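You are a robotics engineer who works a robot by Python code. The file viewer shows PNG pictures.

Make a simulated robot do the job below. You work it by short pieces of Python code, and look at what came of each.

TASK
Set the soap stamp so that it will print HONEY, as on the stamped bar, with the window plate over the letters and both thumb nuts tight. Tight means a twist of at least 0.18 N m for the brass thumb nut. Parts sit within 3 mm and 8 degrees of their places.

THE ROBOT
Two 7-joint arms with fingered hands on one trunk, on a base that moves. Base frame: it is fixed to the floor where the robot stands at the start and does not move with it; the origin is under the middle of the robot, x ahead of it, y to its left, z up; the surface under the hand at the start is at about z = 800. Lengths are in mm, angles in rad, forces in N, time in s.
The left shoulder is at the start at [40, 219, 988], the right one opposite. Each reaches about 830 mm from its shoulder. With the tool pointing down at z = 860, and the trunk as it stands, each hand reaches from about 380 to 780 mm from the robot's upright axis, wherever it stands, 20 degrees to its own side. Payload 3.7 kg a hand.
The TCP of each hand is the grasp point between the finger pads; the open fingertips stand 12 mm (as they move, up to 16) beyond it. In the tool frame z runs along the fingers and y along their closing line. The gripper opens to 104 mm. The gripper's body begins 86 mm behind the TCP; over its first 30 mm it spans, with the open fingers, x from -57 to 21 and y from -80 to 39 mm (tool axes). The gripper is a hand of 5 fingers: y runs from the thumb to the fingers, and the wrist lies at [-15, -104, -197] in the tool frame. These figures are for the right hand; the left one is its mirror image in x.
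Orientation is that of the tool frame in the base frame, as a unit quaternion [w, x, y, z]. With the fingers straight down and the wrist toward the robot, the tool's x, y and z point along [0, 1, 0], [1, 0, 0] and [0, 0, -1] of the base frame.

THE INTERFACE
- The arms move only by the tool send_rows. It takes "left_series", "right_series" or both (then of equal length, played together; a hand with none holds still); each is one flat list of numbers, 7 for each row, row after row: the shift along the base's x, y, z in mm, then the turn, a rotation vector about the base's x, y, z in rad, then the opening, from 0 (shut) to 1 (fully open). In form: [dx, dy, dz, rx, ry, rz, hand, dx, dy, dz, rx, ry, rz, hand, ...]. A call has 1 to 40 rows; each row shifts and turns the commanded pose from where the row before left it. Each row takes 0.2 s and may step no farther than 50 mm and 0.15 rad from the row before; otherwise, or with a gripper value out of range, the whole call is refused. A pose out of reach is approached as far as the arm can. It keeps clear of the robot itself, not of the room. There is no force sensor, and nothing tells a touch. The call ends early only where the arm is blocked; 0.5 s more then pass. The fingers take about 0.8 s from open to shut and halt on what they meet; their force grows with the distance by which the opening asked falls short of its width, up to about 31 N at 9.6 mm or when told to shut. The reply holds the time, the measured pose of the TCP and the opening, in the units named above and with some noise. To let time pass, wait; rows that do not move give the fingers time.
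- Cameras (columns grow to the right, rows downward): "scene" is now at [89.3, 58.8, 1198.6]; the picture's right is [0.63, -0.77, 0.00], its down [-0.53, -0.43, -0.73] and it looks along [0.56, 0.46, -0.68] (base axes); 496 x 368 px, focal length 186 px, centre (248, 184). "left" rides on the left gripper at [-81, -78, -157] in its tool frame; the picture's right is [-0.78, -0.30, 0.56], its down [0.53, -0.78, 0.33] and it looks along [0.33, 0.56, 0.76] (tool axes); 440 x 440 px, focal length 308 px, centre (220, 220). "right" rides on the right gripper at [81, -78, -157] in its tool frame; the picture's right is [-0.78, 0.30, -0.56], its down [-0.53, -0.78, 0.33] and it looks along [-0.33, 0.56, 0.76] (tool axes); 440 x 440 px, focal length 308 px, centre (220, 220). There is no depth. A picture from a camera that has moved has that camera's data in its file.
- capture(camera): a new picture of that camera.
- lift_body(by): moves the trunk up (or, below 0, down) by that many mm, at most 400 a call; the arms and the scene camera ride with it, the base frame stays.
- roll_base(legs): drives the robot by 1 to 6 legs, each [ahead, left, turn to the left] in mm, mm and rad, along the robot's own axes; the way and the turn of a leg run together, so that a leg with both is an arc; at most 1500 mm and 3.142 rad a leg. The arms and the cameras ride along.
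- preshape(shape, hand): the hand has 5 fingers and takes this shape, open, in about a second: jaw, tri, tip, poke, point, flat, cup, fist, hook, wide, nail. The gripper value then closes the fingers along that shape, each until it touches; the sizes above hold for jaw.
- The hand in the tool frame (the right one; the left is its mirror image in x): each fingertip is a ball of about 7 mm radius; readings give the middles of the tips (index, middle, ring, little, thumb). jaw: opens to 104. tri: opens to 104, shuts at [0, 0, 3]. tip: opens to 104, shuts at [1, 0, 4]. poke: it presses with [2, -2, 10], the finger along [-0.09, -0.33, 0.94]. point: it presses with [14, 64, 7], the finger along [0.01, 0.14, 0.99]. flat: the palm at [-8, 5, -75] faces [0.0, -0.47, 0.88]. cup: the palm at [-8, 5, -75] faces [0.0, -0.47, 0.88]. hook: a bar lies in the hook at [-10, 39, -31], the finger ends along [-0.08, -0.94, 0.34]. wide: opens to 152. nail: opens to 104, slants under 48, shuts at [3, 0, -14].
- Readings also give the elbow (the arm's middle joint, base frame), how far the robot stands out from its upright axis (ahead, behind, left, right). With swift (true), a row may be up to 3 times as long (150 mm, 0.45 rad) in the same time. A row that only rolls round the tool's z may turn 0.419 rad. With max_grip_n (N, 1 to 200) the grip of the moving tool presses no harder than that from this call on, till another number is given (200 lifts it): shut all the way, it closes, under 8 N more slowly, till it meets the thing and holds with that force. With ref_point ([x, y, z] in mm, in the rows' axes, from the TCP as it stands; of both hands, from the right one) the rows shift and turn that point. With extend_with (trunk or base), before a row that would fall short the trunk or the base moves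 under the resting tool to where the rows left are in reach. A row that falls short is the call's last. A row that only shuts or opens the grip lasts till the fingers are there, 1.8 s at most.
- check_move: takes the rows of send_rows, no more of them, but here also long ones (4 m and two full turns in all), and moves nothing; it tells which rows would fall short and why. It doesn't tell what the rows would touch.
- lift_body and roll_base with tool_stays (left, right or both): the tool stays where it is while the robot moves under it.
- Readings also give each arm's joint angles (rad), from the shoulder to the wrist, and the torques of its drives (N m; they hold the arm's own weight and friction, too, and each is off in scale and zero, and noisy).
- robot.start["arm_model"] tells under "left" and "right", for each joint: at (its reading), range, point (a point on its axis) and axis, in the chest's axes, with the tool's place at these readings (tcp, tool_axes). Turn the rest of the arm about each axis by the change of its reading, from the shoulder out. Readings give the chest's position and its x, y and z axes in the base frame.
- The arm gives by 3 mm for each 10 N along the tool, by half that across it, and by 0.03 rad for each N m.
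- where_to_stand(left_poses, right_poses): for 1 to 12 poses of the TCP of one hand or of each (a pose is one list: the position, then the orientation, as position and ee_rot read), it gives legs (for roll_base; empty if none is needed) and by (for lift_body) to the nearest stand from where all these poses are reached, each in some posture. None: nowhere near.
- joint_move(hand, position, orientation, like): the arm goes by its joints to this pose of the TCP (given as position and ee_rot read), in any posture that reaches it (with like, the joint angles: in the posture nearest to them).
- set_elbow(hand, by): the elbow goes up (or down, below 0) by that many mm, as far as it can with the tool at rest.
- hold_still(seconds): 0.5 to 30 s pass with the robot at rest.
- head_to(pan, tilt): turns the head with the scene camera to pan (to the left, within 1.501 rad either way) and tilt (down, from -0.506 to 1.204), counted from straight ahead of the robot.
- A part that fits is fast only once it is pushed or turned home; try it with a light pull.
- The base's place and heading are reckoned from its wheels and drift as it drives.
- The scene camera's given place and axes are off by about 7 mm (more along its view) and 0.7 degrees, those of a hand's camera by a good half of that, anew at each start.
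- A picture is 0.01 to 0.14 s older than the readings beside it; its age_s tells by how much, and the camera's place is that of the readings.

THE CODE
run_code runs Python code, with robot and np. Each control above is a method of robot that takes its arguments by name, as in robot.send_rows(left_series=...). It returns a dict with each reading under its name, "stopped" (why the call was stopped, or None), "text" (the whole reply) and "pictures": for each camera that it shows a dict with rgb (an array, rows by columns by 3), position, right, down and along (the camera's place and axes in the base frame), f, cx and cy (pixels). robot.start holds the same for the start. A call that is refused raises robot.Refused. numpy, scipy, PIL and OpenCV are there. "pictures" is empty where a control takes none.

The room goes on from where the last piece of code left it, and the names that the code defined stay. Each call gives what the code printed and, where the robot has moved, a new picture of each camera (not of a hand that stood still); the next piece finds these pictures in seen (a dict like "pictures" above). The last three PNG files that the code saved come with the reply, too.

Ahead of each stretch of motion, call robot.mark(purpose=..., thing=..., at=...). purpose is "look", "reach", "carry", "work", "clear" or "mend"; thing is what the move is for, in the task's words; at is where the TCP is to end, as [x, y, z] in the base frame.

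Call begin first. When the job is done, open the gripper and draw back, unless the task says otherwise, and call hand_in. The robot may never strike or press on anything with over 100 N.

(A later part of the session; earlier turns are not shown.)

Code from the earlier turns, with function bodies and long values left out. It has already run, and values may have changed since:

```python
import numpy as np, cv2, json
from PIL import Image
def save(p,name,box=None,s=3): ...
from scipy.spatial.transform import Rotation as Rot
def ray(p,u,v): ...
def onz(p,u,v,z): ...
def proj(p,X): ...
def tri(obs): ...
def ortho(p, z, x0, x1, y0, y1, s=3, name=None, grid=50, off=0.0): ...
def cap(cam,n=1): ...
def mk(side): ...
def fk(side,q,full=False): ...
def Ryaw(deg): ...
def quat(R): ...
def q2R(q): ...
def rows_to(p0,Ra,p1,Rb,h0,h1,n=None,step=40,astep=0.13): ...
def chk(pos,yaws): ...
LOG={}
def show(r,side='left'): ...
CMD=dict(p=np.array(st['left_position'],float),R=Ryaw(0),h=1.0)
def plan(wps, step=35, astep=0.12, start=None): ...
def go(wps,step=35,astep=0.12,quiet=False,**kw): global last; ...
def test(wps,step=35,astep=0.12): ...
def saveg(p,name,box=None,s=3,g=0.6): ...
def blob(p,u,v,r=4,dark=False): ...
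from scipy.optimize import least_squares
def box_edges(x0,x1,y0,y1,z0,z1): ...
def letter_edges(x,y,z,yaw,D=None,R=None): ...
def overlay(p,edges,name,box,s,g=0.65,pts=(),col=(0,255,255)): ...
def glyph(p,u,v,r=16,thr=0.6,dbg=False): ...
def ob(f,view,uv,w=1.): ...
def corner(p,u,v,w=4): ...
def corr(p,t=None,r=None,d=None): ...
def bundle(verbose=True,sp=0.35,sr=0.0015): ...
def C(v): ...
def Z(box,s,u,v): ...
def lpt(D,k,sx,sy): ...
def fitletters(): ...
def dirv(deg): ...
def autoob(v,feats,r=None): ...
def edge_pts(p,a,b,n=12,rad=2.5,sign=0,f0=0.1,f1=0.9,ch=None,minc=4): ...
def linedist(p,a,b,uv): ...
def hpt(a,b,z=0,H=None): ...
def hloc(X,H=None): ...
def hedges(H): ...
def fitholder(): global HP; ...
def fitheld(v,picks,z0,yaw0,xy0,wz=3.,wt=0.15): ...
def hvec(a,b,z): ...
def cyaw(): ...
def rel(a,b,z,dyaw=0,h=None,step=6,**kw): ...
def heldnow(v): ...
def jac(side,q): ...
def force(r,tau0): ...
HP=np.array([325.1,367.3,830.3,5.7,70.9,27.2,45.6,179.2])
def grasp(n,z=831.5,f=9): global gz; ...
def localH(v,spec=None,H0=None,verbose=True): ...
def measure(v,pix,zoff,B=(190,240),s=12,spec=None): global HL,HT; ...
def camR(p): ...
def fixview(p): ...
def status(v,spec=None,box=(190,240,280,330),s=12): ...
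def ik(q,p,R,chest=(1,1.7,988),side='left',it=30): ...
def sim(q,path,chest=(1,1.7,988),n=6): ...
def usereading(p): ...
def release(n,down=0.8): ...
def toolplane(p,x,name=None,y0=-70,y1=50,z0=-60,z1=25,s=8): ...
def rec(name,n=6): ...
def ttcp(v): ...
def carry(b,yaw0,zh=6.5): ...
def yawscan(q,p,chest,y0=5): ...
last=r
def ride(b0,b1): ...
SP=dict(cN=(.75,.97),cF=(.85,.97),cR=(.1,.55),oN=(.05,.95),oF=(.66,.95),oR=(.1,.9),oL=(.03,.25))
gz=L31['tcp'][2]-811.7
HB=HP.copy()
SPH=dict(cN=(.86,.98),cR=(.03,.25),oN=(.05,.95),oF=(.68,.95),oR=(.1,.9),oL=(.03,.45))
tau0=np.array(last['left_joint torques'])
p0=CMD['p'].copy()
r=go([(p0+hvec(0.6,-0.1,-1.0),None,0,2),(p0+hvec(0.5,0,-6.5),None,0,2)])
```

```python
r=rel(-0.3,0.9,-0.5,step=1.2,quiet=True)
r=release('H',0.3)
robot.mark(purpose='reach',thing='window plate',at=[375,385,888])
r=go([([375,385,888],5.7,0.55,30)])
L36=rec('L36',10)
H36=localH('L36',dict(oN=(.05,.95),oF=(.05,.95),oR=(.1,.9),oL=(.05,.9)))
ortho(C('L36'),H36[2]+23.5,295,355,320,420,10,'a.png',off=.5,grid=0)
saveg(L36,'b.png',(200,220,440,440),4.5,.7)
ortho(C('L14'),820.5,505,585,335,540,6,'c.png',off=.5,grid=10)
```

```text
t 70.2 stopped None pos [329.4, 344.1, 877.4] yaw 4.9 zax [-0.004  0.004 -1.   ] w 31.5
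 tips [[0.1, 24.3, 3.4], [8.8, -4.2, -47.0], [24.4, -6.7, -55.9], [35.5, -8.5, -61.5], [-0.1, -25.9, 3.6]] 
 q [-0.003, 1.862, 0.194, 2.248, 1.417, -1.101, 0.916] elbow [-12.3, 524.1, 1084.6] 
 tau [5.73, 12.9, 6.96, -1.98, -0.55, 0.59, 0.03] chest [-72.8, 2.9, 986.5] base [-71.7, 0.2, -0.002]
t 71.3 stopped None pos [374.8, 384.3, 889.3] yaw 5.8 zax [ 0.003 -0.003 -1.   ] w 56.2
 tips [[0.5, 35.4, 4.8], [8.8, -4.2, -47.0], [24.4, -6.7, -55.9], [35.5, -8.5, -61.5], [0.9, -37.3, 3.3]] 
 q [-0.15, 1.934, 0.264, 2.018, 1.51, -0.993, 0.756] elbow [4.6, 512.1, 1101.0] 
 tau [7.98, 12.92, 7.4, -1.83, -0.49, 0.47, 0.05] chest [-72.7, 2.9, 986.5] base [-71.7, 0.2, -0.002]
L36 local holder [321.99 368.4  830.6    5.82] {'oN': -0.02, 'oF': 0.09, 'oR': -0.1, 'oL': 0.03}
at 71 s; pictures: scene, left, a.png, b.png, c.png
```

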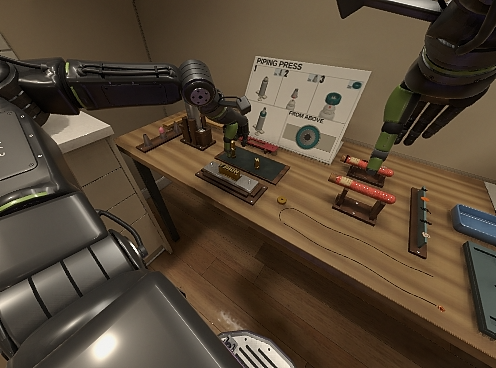

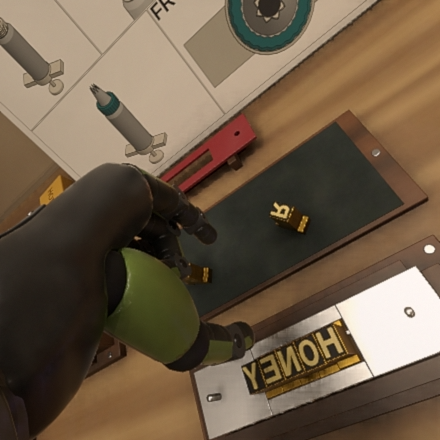

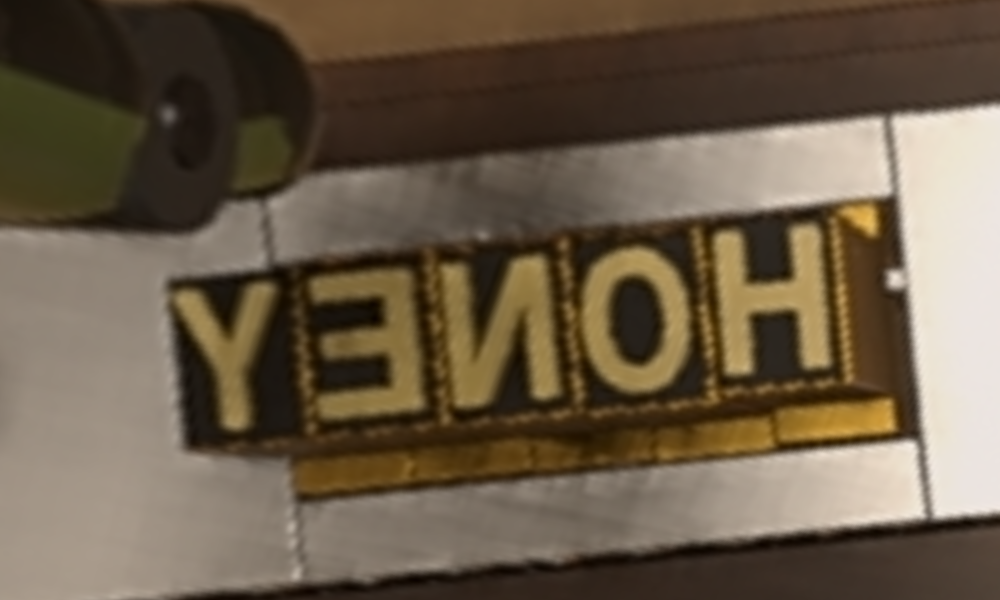

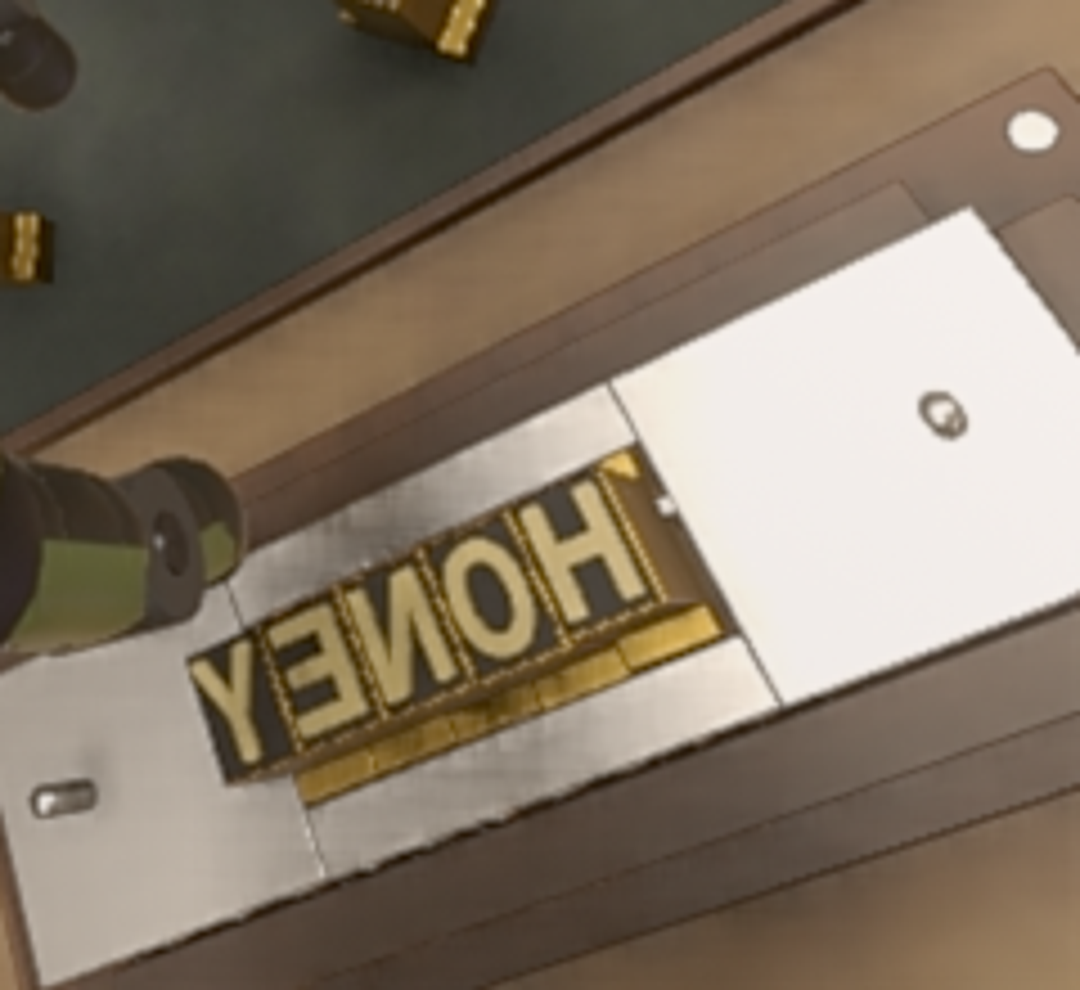

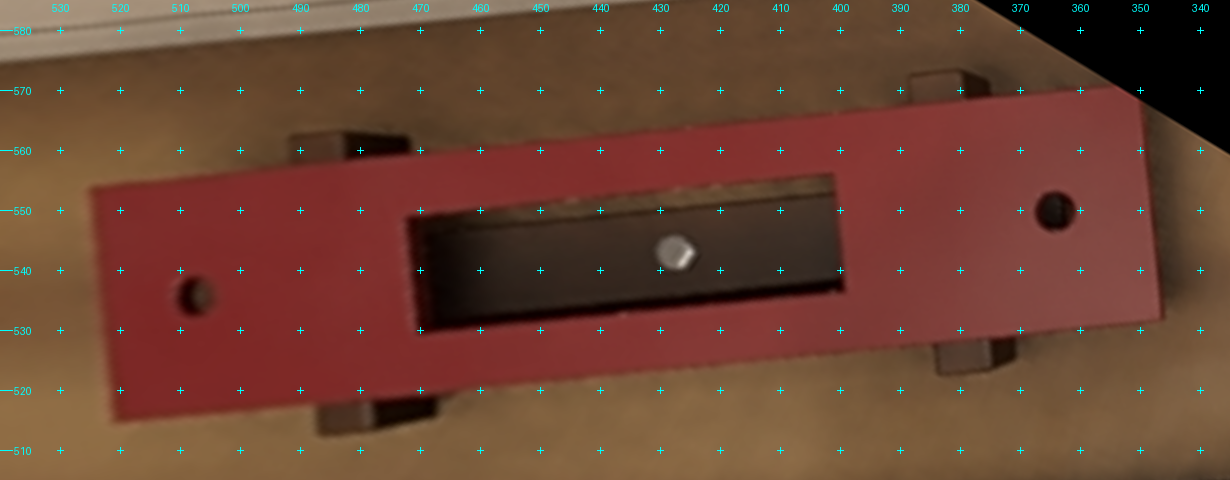

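```python
PP=np.array([542.6,435.8,820.5,5.65,71.6,19.5,39.3,175.6])
pc=np.array([542.6,435.8,0])
test([([480,420,880],5.65,0.6),(pc+[0,0,850],5.65,0.52),(pc+[0,0,820],5.65,0.52)])
robot.mark(purpose='reach',thing='window plate',at=(pc+[0,0,848]).tolist())
r=robot.preshape(shape='tri',hand='left');show(r);CMD['h']=1.0
r=go([([480,420,882],5.65,0.54),(pc+[0,0,848],5.65,0.54,25)])
L37=rec('L37',10)
overlay(C('L37'),list(hedges(PP).values()),'a.png',(110,120,350,400),4)
```

```text
8 every row is in reach
left fingertips at the last pose, as now bent (base frame): [[578.0, 440.0, 816.0], [538.0, 444.0, 868.0], [534.0, 460.0, 877.0], [532.0, 471.0, 883.0], [507.0, 433.0, 818.0]]
t 72.2 stopped None pos [374.6, 384.5, 888.9] yaw 5.8 zax [ 0.003 -0.003 -1.   ] w 101.8
 tips [[-8.1, 58.0, 3.1], [9.2, 53.7, 3.6], [24.4, -6.7, -55.9], [35.5, -8.5, -61.5], [-0.3, -58.9, 1.4]] 
 q [-0.148, 1.93, 0.262, 2.019, 1.508, -0.995, 0.756] elbow [5.8, 511.4, 1099.3] 
 tau [7.72, 13.65, 7.62, -1.8, -0.45, 0.59, 0.02] chest [-72.6, 2.9, 986.5] base [-71.7, 0.2, -0.002]
t 74.2 stopped None pos [543.0, 435.5, 849.0] yaw 5.8 zax [ 0.003 -0.003 -1.   ] w 56.0
 tips [[-8.6, 34.8, 4.0], [8.9, 34.1, 4.4], [24.9, -6.8, -55.7], [35.5, -8.5, -61.5], [1.3, -36.0, 3.3]] 
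 q [-0.909, 2.281, 0.604, 1.239, 1.922, -0.703, 0.318] elbow [145.4, 453.1, 1107.8] 
 tau [15.35, 7.3, 6.4, -2.61, -0.19, 0.87, 0.08] chest [-71.6, 2.5, 985.8] base [-71.7, 0.2, -0.002]
at 74 s; pictures: scene, left, a.png
```

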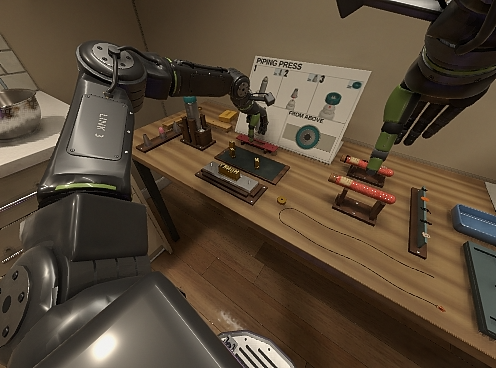

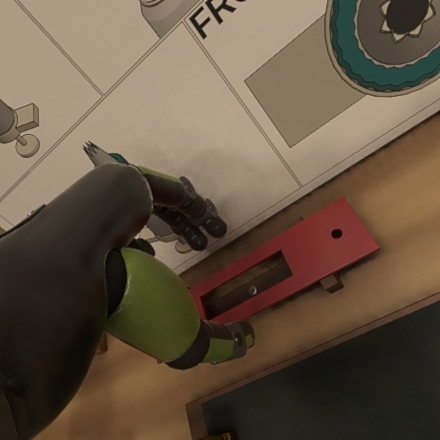

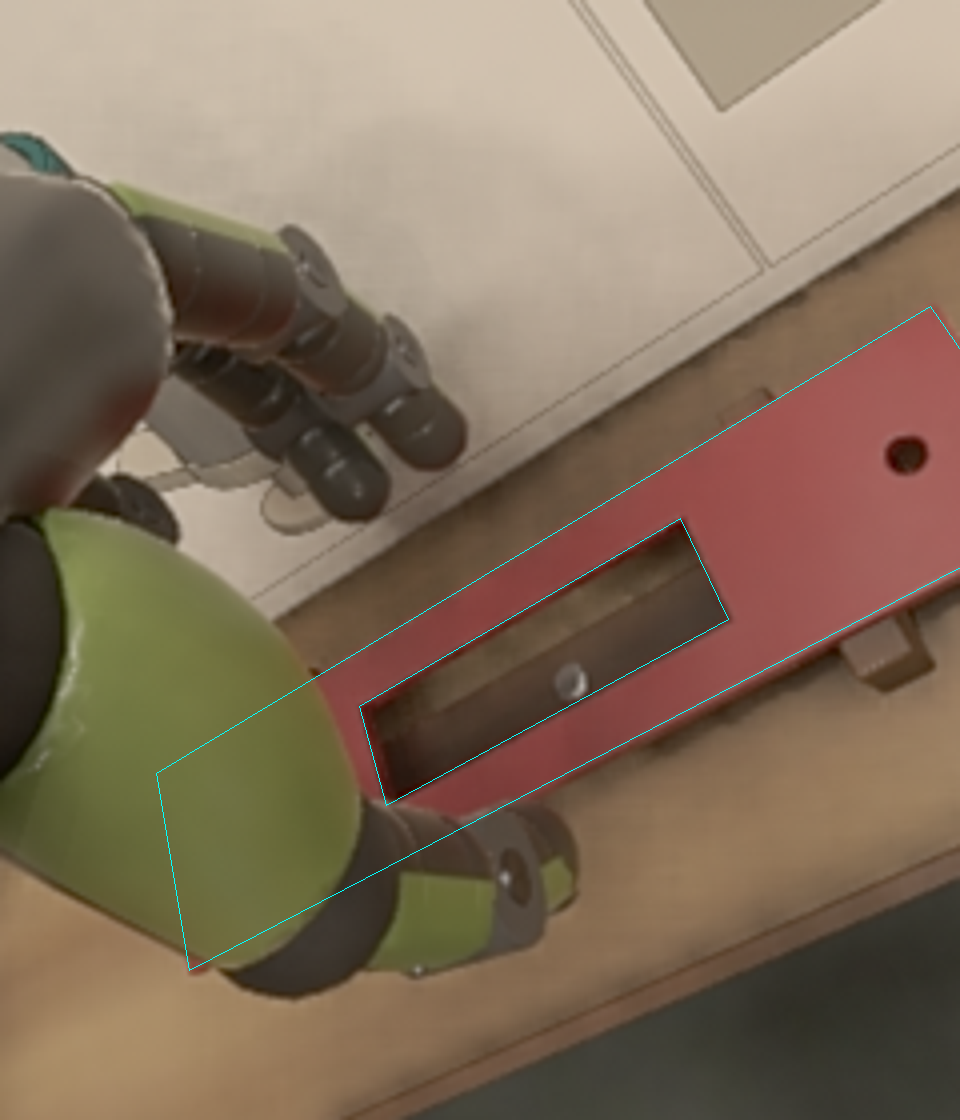

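```python
def redfit(views,H0,free=range(8),rad=2.,prior=None):
    H=H0.copy();free=list(free)
    for it in range(2):
        data=[]
        for v,d in views.items():
            p=C(v);Ed=hedges(H)
            for k,(f0,f1) in d.items(): data+=[(p,k,uv,v) for uv in edge_pts(p,*Ed[k],n=10,rad=rad,f0=f0,f1=f1,ch=[1,-1,0] if k in('oF','oL') else [.8,0,0],minc=2)]
        def res(x):
            H2=H.copy();H2[free]=x;Ed=hedges(H2);return np.array([linedist(p,*Ed[k],uv) for p,k,uv,v in data])
        s=least_squares(res,H[free],loss='soft_l1',f_scale=.3);H[free]=s.x
    e=res(H[free]);print('plate',H.round(2),np.sqrt(np.mean(e**2)).round(2))
    for v in views: print(v,{k:round(float(np.median([x for x,dd in zip(e,data) if dd[1]==k and dd[3]==v] or [9])),2) for k in views[v]})
    return H
al=(.1,.9)
PP=redfit(dict(L14=dict(cN=al,cF=al,cR=al,cL=al,oN=al,oF=(.1,.85),oR=(.1,.7),oL=al),L37=dict(cN=al,cF=al,cR=al,cL=al,oN=(.5,.95),oF=(.3,.95),oR=al),L0=dict(cN=al,cF=al,cR=al,cL=al,oN=al,oF=al,oR=al,oL=al),L2=dict(oF=(.6,.95),oR=al,cR=al)),PP)
def pedges(H,t):
    Ed=list(hedges(H).values());return Ed+[(a-[0,0,t],b-[0,0,t]) for a,b in Ed]
overlay(C('L37'),pedges(PP,4),'a.png',(180,240,360,340),6,g=.5)
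saveg(L37,'b.png',(180,240,360,340),6,.5)
c=proj(C('L10'),hpt(0,-50,0,PP)).astype(int);box=(c[0]-40,c[1]-25,c[0]+40,c[1]+35)
A=overlay(C('L10'),pedges(PP,4),None,box,9,g=.5);B_=overlay(C('L10'),[],None,box,9,g=.5)
W=Image.new('RGB',(1440,540));W.paste(A,(0,0));W.paste(B_,(720,0));W.save('c.png')
```

```text
plate [542.59 435.79 820.15   5.67  71.94  19.66  40.2  175.79] 0.41
L14 {'cN': -0.24, 'cF': -0.35, 'cR': -0.11, 'cL': -0.02, 'oN': -0.65, 'oF': 0.0, 'oR': -0.26, 'oL': -0.09}
L37 {'cN': 0.52, 'cF': 0.11, 'cR': 0.38, 'cL': -0.15, 'oN': 0.25, 'oF': 0.27, 'oR': 0.54}
L0 {'cN': -0.24, 'cF': -0.13, 'cR': -0.12, 'cL': 0.36, 'oN': -0.0, 'oF': -0.11, 'oR': 0.08, 'oL': 0.1}
L2 {'oF': -0.23, 'oR': 0.02, 'cR': -0.19}
at 74 s; pictures: a.png, b.png, c.png
```

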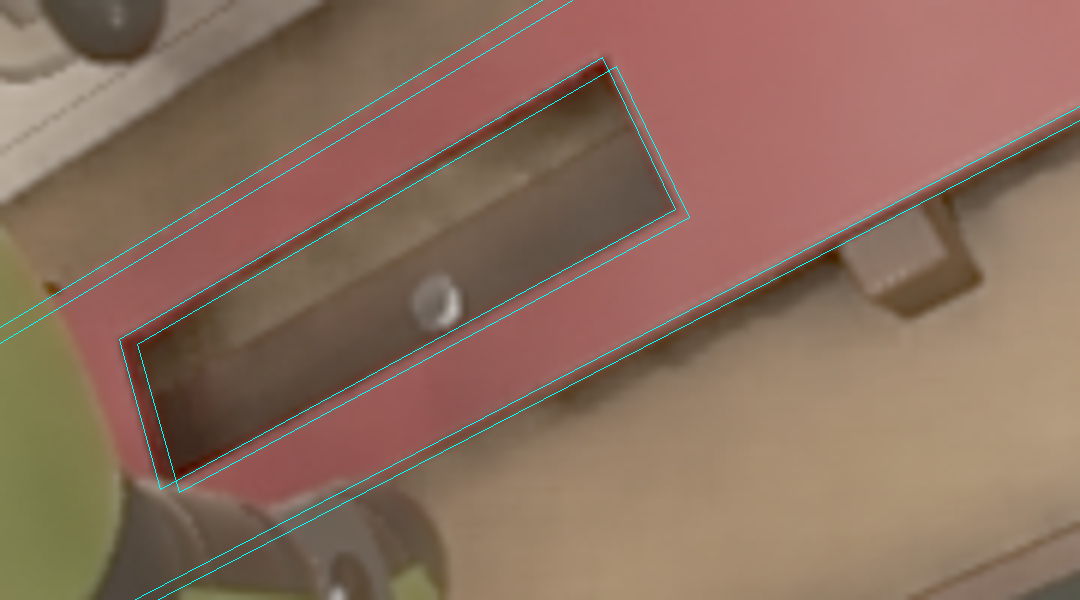

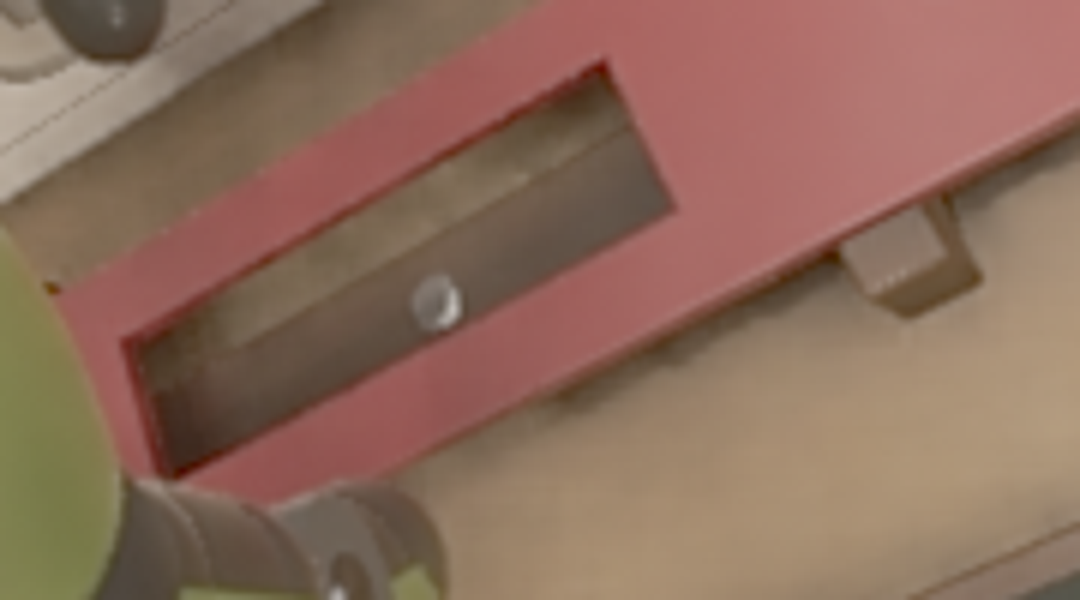

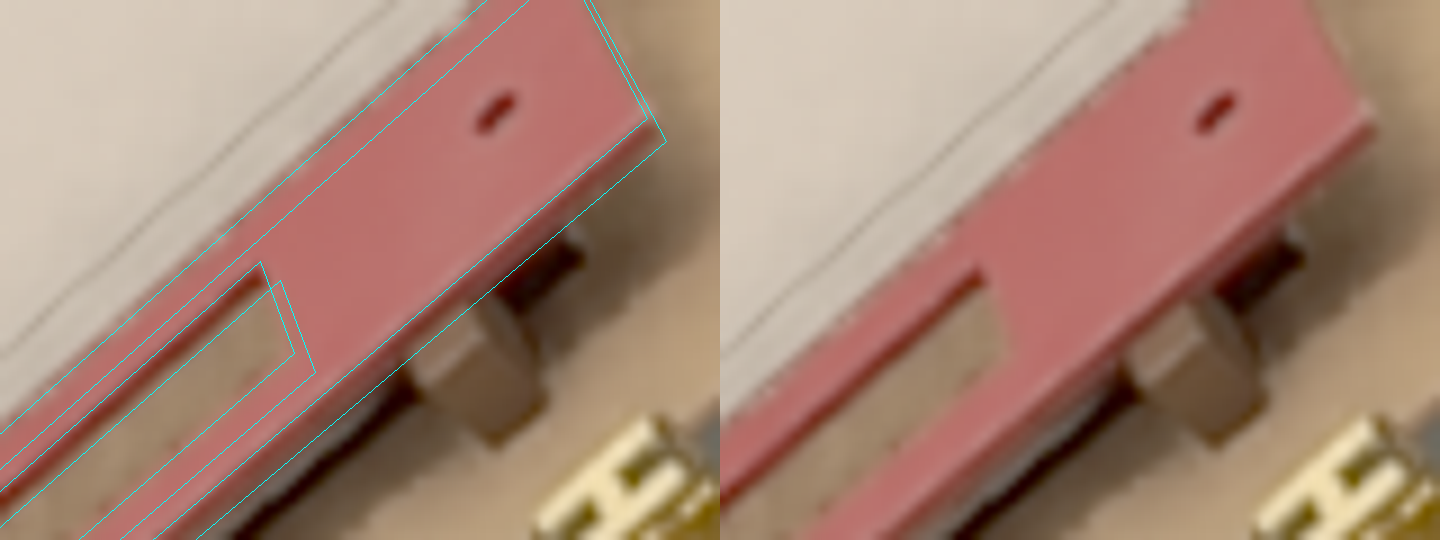

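```python
P37=redfit(dict(L37=dict(cN=al,cF=al,cR=al,cL=al,oN=(.5,.95),oF=(.3,.95),oR=al)),PP,free=[0,1,3])
off=L37['tcp']-CMD['p'];print(off)
g=np.array([P37[0],P37[1],820.6])-off*[1,1,.7]+dirv(P37[3])*0.6
robot.mark(purpose='reach',thing='window plate',at=g.tolist())
r=go([(g+[0,0,12],5.6,0.50,18),(g,5.6,0.50,7)])
L38=rec('L38',4)
r=go([(None,None,0.0)],max_grip_n=8)
L39=rec('L39',6)
P39=redfit(dict(L39=dict(cN=(.5,.9),cF=al,cR=al,oN=(.65,.95),oF=(.65,.95),oR=al)),P37,free=[0,1,3])
overlay(C('L38'),pedges(P37,3),'a.png',(160,150,360,350),5)
overlay(C('L39'),pedges(P39,3),'b.png',(160,150,360,350),5)
```

```text
plate [542.39 435.56 820.15   5.72  71.94  19.66  40.2  175.79] 0.19
L37 {'cN': 0.13, 'cF': -0.13, 'cR': 0.1, 'cL': -0.39, 'oN': -0.07, 'oF': 0.06, 'oR': 0.09}
[ 0.4 -0.3  1. ]
t 75.2 stopped None pos [542.8, 435.2, 820.7] yaw 5.8 zax [ 0.003 -0.003 -1.   ] w 51.3
 tips [[-8.9, 33.5, 4.8], [9.2, 32.8, 4.4], [24.9, -6.8, -55.7], [35.5, -8.5, -61.5], [-0.2, -33.3, 3.2]] 
 q [-0.956, 2.279, 0.588, 1.253, 1.897, -0.639, 0.347] elbow [152.0, 452.7, 1096.3] 
 tau [15.86, 6.79, 6.57, -2.74, -0.22, 0.84, 0.05] chest [-71.3, 2.6, 985.8] base [-71.7, 0.2, -0.002]
t 76.3 stopped None pos [542.8, 435.3, 821.0] yaw 5.8 zax [ 0.003 -0.003 -1.   ] w 36.7
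 tips [[-10.0, 25.0, 4.2], [8.6, 24.9, 4.1], [24.7, -6.6, -56.7], [36.4, -8.0, -63.3], [-0.4, -25.6, 3.4]] 
 q [-0.956, 2.279, 0.588, 1.253, 1.897, -0.639, 0.347] elbow [152.0, 452.7, 1096.3] 
 tau [14.9, 7.83, 6.68, -2.59, -0.19, 0.87, 0.05] chest [-71.3, 2.6, 985.8] base [-71.7, 0.2, -0.002]
plate [542.33 435.23 820.15   5.57  71.94  19.66  40.2  175.79] 0.4
L39 {'cN': 0.12, 'cF': -0.12, 'cR': -0.01, 'oN': -0.12, 'oF': 0.14, 'oR': -0.02}
at 76 s; pictures: scene, left, a.png, b.png
```

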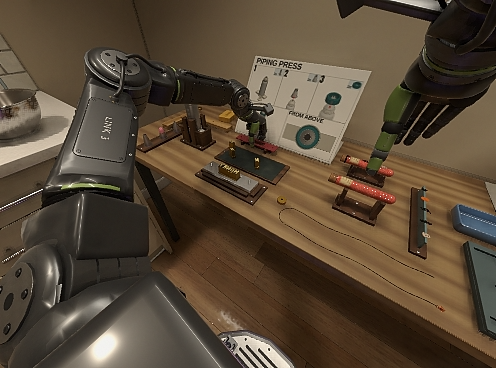

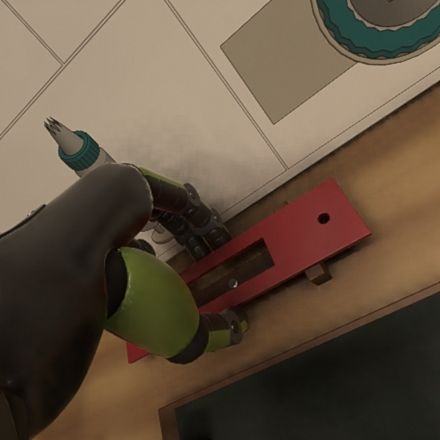

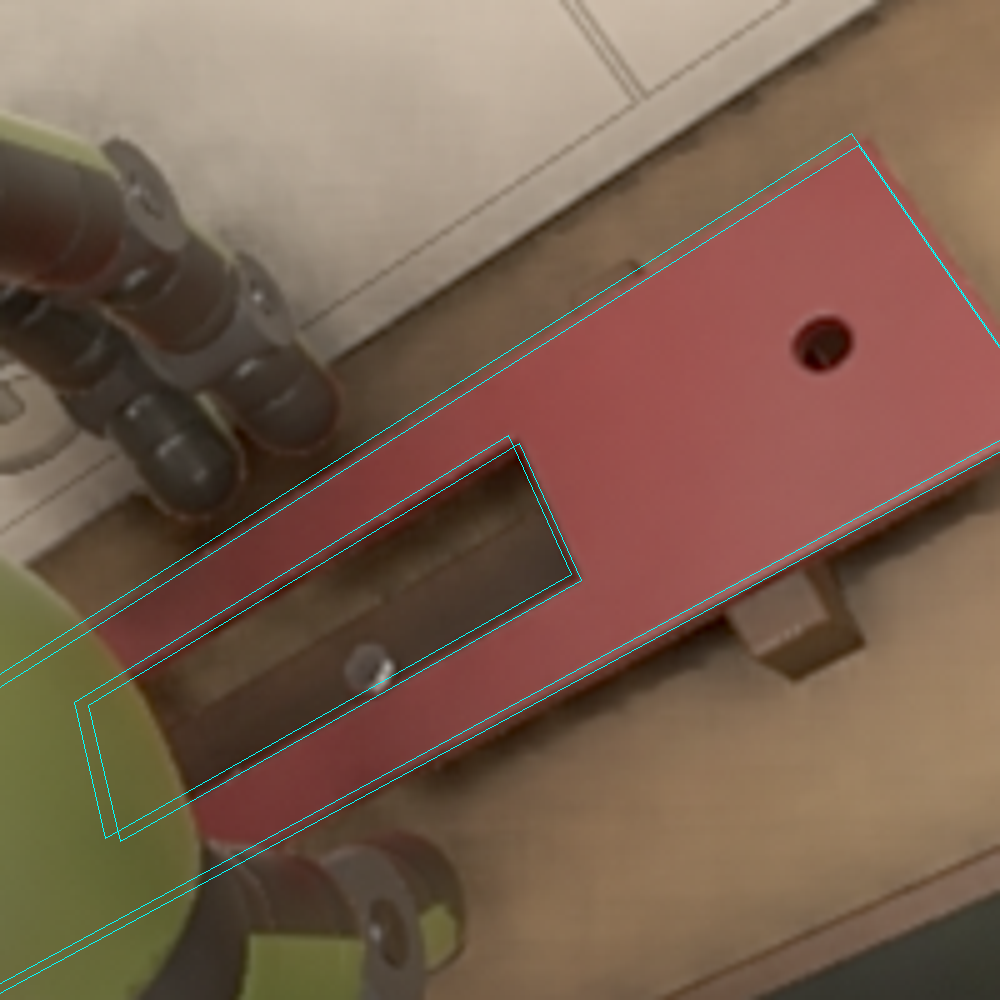

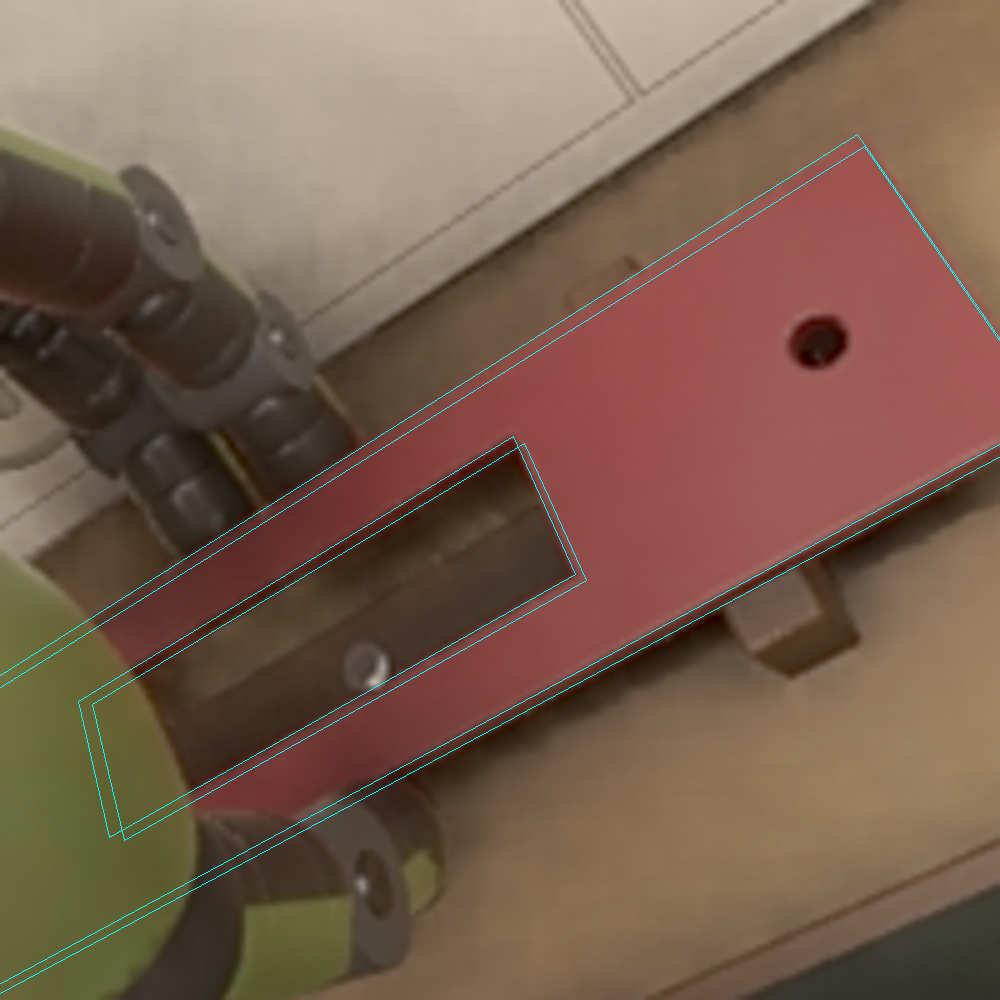

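```python
robot.mark(purpose='carry',thing='window plate',at=hpt(0,0,10).tolist())
r=go([(CMD['p']+[0,0,7],None,0,3.5)])
L40=rec('L40',6)
PT_=dict(t=L39['R'].T@(P39[:3]-L39['tcp']),R=L39['R'].T@Rot.from_euler('z',P39[3],degrees=True).as_matrix())
def pl_edges(t,R,th=0):
    H=PP.copy();H[:4]=0
    E=hedges(H);return {k:(R@(a-[0,0,th])+t,R@(b-[0,0,th])+t) for k,(a,b) in E.items()}
def pl_now(v): p=LOG[v];return p['tcp']+p['R']@PT_['t'],p['R']@PT_['R']
t,R=pl_now('L40');print(PT_['t'])
overlay(C('L40'),list(pl_edges(t,R).values()),'a.png',(110,150,390,380),4)
```

```text
t 77.2 stopped None pos [544.2, 436.0, 827.1] yaw 5.8 zax [ 0.003 -0.003 -1.   ] w 35.1
 tips [[-8.4, 23.9, 3.8], [7.5, 24.5, 3.3], [24.8, -6.5, -64.4], [36.4, -7.1, -68.7], [-0.4, -25.6, 3.4]] 
 q [-0.948, 2.279, 0.595, 1.246, 1.904, -0.656, 0.335] elbow [150.6, 454.3, 1098.5] 
 tau [15.62, 7.61, 7.15, -2.99, -0.04, 0.72, 0.01] chest [-71.3, 2.6, 985.8] base [-71.7, 0.2, -0.002]
[-0.01328918 -0.47812706  0.84397521]
at 77 s; pictures: scene, left, a.png
```

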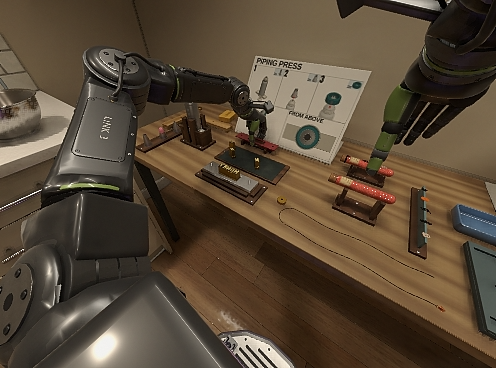

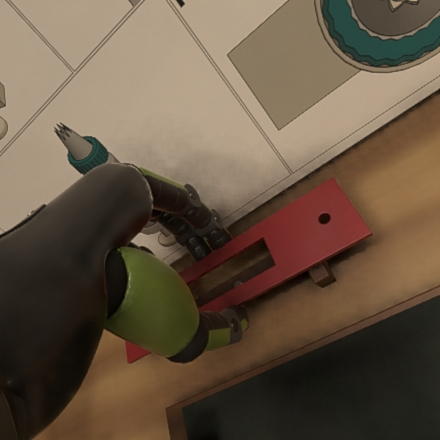

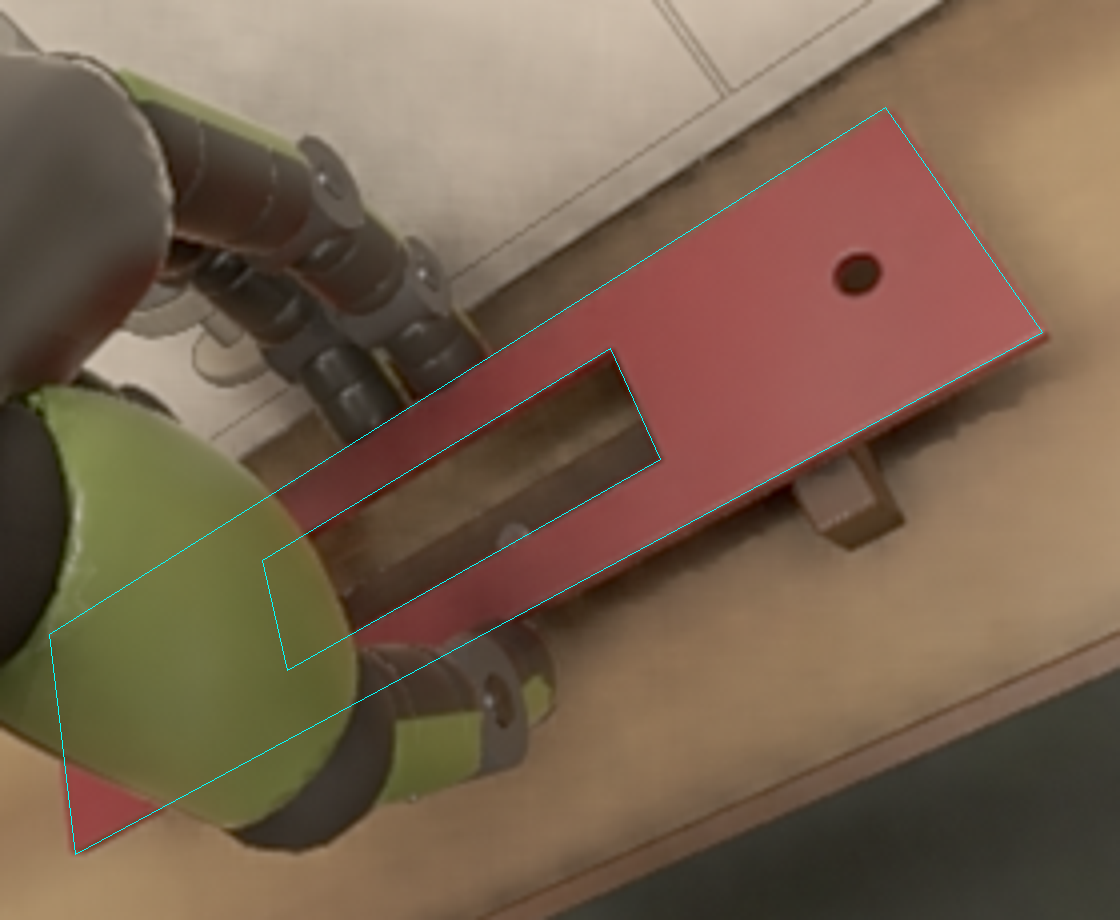

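```python
g=CMD['p'].copy()
tgt=hpt(0.3,0,33.5,HB)+[-0.8,0,0]
r=go([(g+[-4,0,18],None,0,18),([515,428,872],None,0,28),([440,405,880],None,0,30),([350,377,880],5.8,0,32),(tgt+[3,1,11],5.8,0,15),(tgt,5.8,0,6)])
L41=rec('L41',10)
t,R=pl_now('L41')
overlay(C('L41'),list(pl_edges(t,R).values())+list(hedges(HB).values()),'a.png',(110,150,400,420),3.8)
saveg(L41,'b.png',(180,170,380,340),5.5,.7)
```

```text
t 80.4 stopped None pos [323.7, 368.5, 864.4] yaw 5.9 zax [ 0.    -0.003 -1.   ] w 35.1
 tips [[-8.4, 23.9, 3.8], [7.5, 24.5, 3.3], [24.4, -4.9, -65.3], [36.5, -5.4, -71.5], [-0.4, -25.6, 3.4]] 
 q [0.305, 1.724, -0.106, 2.243, 1.351, -1.173, 0.833] elbow [-28.3, 534.3, 1037.7] 
 tau [5.82, 14.1, 7.88, -1.27, -0.46, 0.65, -0.02] chest [-72.0, 2.3, 988.4] base [-71.6, 0.2, -0.002]
at 80 s; pictures: scene, left, a.png, b.png
```

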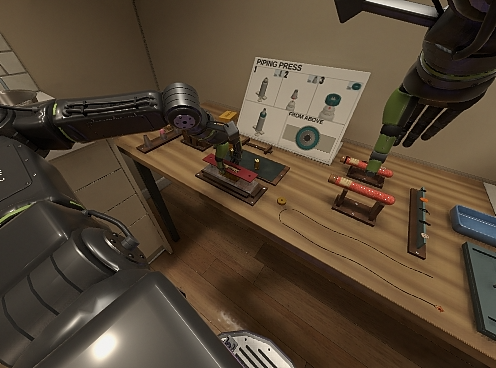

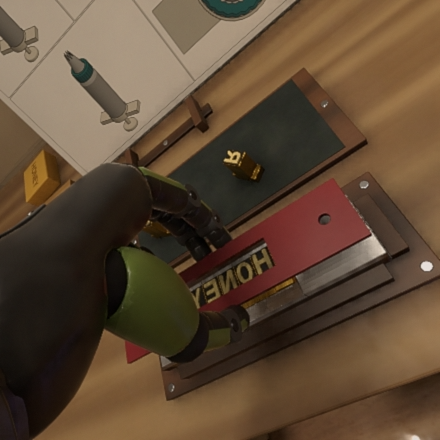

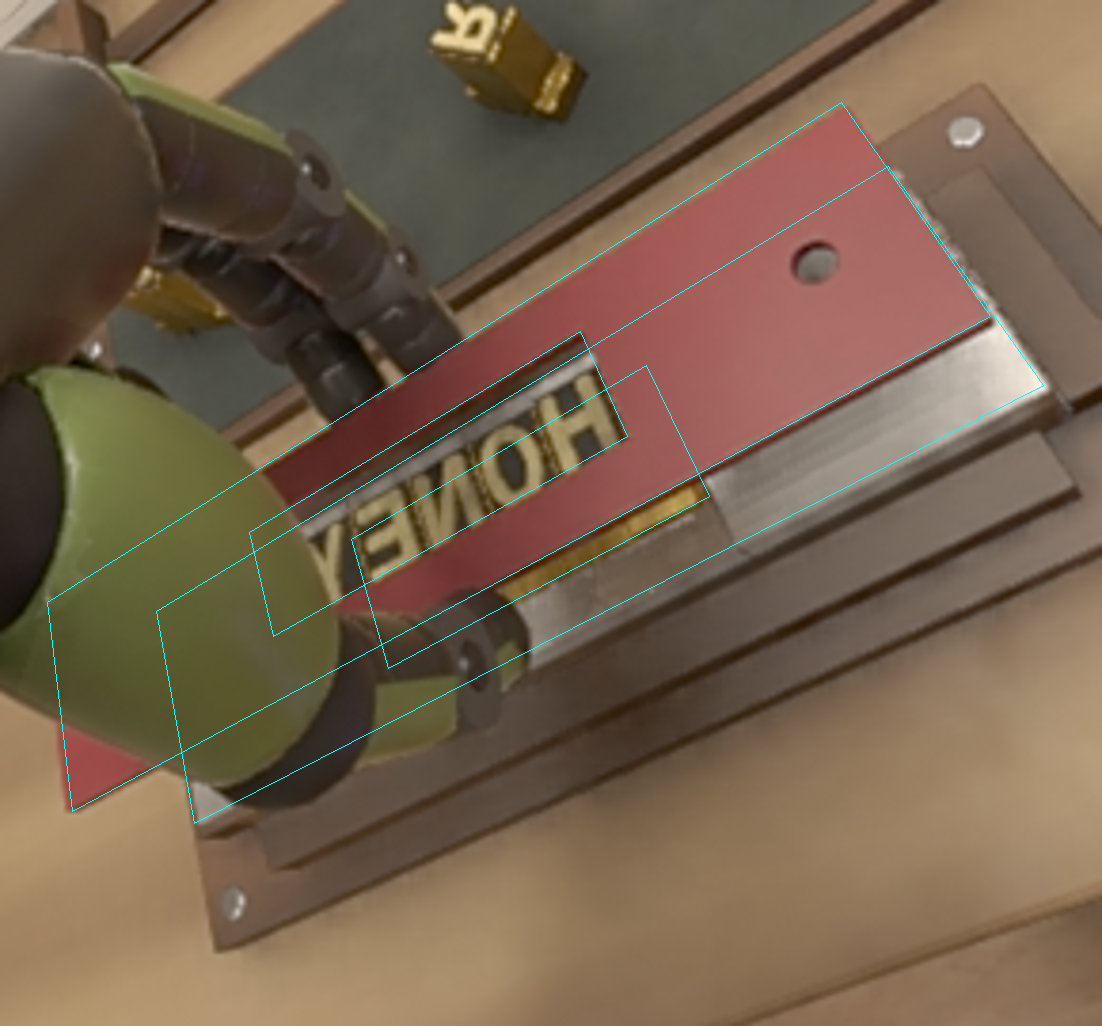

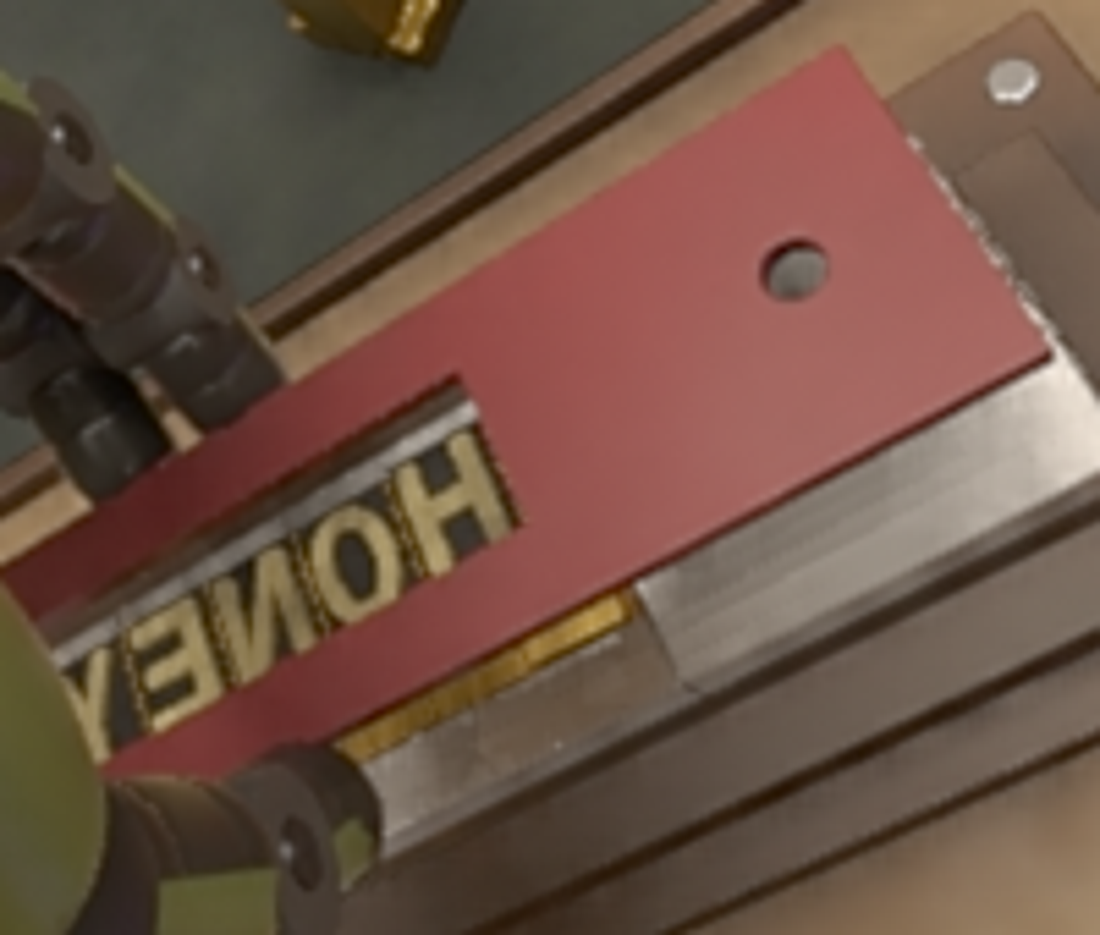

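```python
def hloc_ray(v,H,uv,z):
    return hloc(onz(C(v),*uv,H[2]+z),H)
HV={v:localH(v,sp,HB,verbose=False) for v,sp in dict(L10=None,L18=None,L20=None,L26=SP,L28=SP,L33=SPH,L35=SPH,L25=dict(cN=(.65,.97),cF=(.65,.97),cR=(.1,.55),oN=(.05,.95),oF=(.5,.95),oR=(.1,.9),oL=(.05,.8))).items()}
HV['L36']=H36;HV['L7']=localH('L7',dict(oF=(.65,.95),oR=(.1,.9),oN=(.9,.98)),HP);HV['L30']=localH('L30',dict(oF=(.6,.95),oR=(.3,.9),cR=(.6,.95)),HP)
zs=-22.5
SCR=dict(FR=[],NL=[],NR=[]);g0=dict(FR=(34,-104),NL=(-34,104),NR=(-34,-104))
for v,H in HV.items():
    for k,ab in g0.items():
        uv=proj(C(v),hpt(*ab,zs,H))
        if 6<uv[0]<434 and 6<uv[1]<434:
            b=blob(LOG[v],*uv,7);SCR[k].append(hloc_ray(v,H,b,zs))
for k in SCR: print(k,np.round(SCR[k],1)[:,:2].tolist())
ims=[]
for v,b in [('L7',-72),('L30',-72),('L26',-72),('L36',-72),('L35',-72),('L36',72),('L25',72),('L35',72)]:
    H=HV[v];c=proj(C(v),hpt(0,b,6,H)).astype(int);box=(c[0]-15,c[1]-15,c[0]+15,c[1]+15)
    ims.append(overlay(C(v),[],None,box,10,g=.8,pts=[hpt(0,b,z,H) for z in(0,5,10,15)]))
W=Image.new('RGB',(1200,600))
for i,im in enumerate(ims): W.paste(im,(300*(i%4),300*(i//4)))
W.save('a.png')
```

```text
L7 local holder [323.9  368.48 830.8    5.74] {'oF': -0.01, 'oR': -0.01, 'oN': -0.0}
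L30 local holder [323.22 369.64 830.84   5.59] {'oF': -0.02, 'oR': 0.01, 'cR': 0.0}
FR [[33.3, -104.0], [33.3, -104.0], [33.3, -104.1], [33.3, -104.1], [33.3, -104.1], [33.3, -104.6], [33.4, -104.7], [33.6, -104.1], [33.6, -104.6], [33.5, -104.4], [33.5, -105.0]]
NL [[-34.3, 103.6], [-34.3, 103.8], [-34.4, 104.3], [-34.6, 104.1], [-34.3, 103.9], [-34.3, 103.2], [-34.6, 103.3], [-34.6, 103.5]]
NR [[-34.4, -103.9], [-34.5, -104.0], [-34.5, -103.9], [-34.4, -104.0], [-34.5, -104.4], [-34.5, -104.4], [-34.5, -104.0]]
at 80 s; pictures: a.png
```

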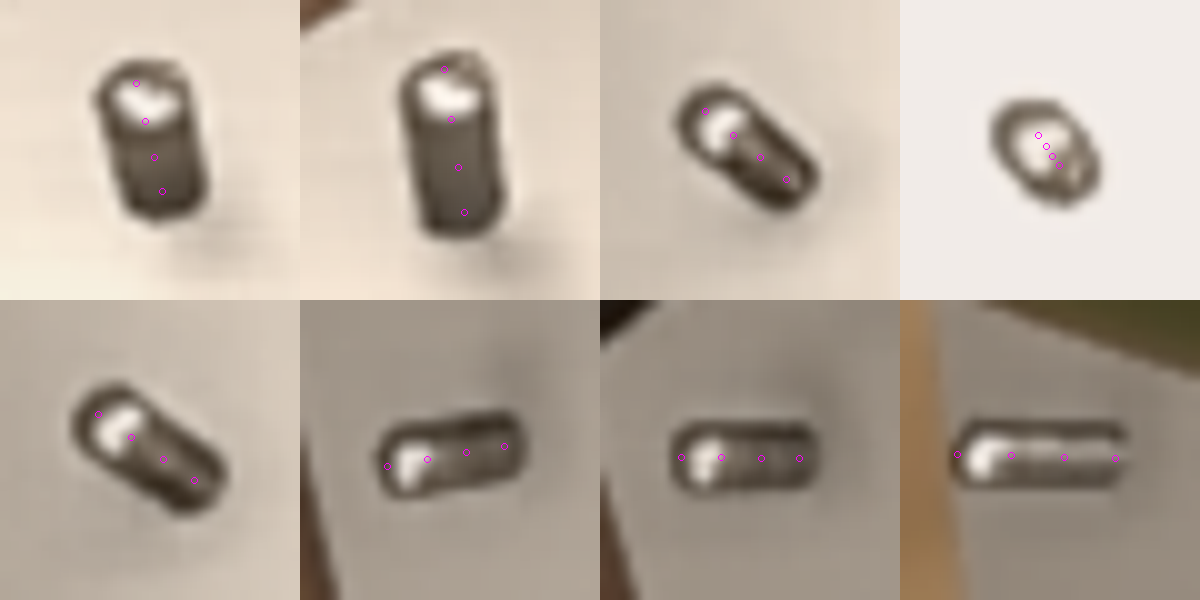

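```python
SC=dict(FR=(33.35,-104.15),NL=(-34.4,103.8),NR=(-34.45,-104.1),FL=(33.4,103.8))
def regH(v,H0,spec={},screws=('FR','NL','NR'),sz=0.4,verbose=True):
    p=C(v);H=H0.copy();so={}
    for k in screws:
        uv=proj(p,hpt(*SC[k],zs,H))
        if 6<uv[0]<434 and 6<uv[1]<434: so[k]=np.array(blob(p,*uv,7))
    for rad in (3,1.5):
        Ed=hedges(H);data=[(k,uv) for k,(f0,f1) in spec.items() for uv in edge_pts(p,*Ed[k],n=6,rad=rad,f0=f0,f1=f1)]
        def res(x):
            H2=H.copy();H2[:4]=x;Ed=hedges(H2)
            return np.array([linedist(p,*Ed[k],uv)/.5 for k,uv in data]+[(x[2]-H0[2])/sz]+[e/.3 for k in so for e in proj(p,hpt(*SC[k],zs,H2))-so[k]])
        s=least_squares(res,H[:4],loss='cauchy',f_scale=2);H[:4]=s.x
    if verbose: print(v,'holder',H[:4].round(2),'screw res',(res(H[:4])[len(data)+1:]*.3).round(2),'edges',np.round(res(H[:4])[:len(data)]*.5,1))
    return H
def fitplate(v,spec=None,sz=0.5):
    p=C(v);t0,R0_=pl_now(v)
    spec=spec or dict(cN=(.35,.9),cF=(.3,.9),cR=al,oN=(.62,.95),oF=(.65,.95),oR=al,oL=(.05,.3),oN2=(.02,.1))
    x=np.zeros(6)
    def pose(x): return t0+x[:3],Rot.from_rotvec(np.radians(x[3:])).as_matrix()@R0_
    for it in range(2):
        E=pl_edges(*pose(x));data=[(k[:2],uv) for k,(f0,f1) in spec.items() for uv in edge_pts(p,*E[k[:2]],n=8,rad=2,f0=f0,f1=f1,ch=[1,-1,0] if k in('oF','oL','cN','cR','oR') else [.8,0,0],minc=2)]
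        def res(x):
            E=pl_edges(*pose(x));return np.array([linedist(p,*E[k],uv)/.3 for k,uv in data]+[x[2]/sz,x[3]/1,x[4]/1])
        x=least_squares(res,x,loss='cauchy',f_scale=1.5).x
    e=res(x)[:-3]*.3
    print('plate d',x.round(2),{k:round(float(np.median([a for a,dd in zip(e,data) if dd[0]==k] or [9])),2) for k in spec if len(k)==2})
    return pose(x)
def plstat(v,spec=None):
    H=regH(v,HB,dict(oN=(.6,.95),oR=(.05,.3)));t,R=fitplate(v,spec)
    for b in(-72,0,72): print('plate bottom at b=%d'%b,(hloc(t+R@[0,b,-3],H)-[0,b,0]).round(2))
    print('dyaw',round(np.degrees(np.arctan2(R[1,0],R[0,0]))-H[3],2))
    tops=box_edges(-8.8,8.8,-33,35.3,22.3,22.3)
    overlay(C(v),list(pl_edges(t,R).values())+[(hpt(*a,H),hpt(*b,H)) for a,b in tops],'a.png',(180,170,380,340),5.5,pts=[hpt(0,-72,13.5,H)])
    return H,t,R
H,t,R=plstat('L41')
```

```text
L41 holder [323.34 368.05 829.91   5.71] screw res [-0.19  0.12 -0.52  0.05 -0.22  0.27] edges [ 0.  -0.2 -0.   0.2  0.1 -0.3 -0.3 -0.5 -0.3 -0.3 -0.1]
plate d [-0.84 -0.39  0.81  0.32  1.22  0.34] {'cN': -0.01, 'cF': -0.53, 'cR': -0.09, 'oN': 0.12, 'oF': 0.16, 'oR': 0.08, 'oL': -0.03}
plate bottom at b=-72 [-0.78  0.12 30.79]
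plate bottom at b=0 [-1.02  0.12 31.46]
plate bottom at b=72 [-1.27  0.11 32.14]
dyaw 0.21
at 80 s; pictures: a.png
```

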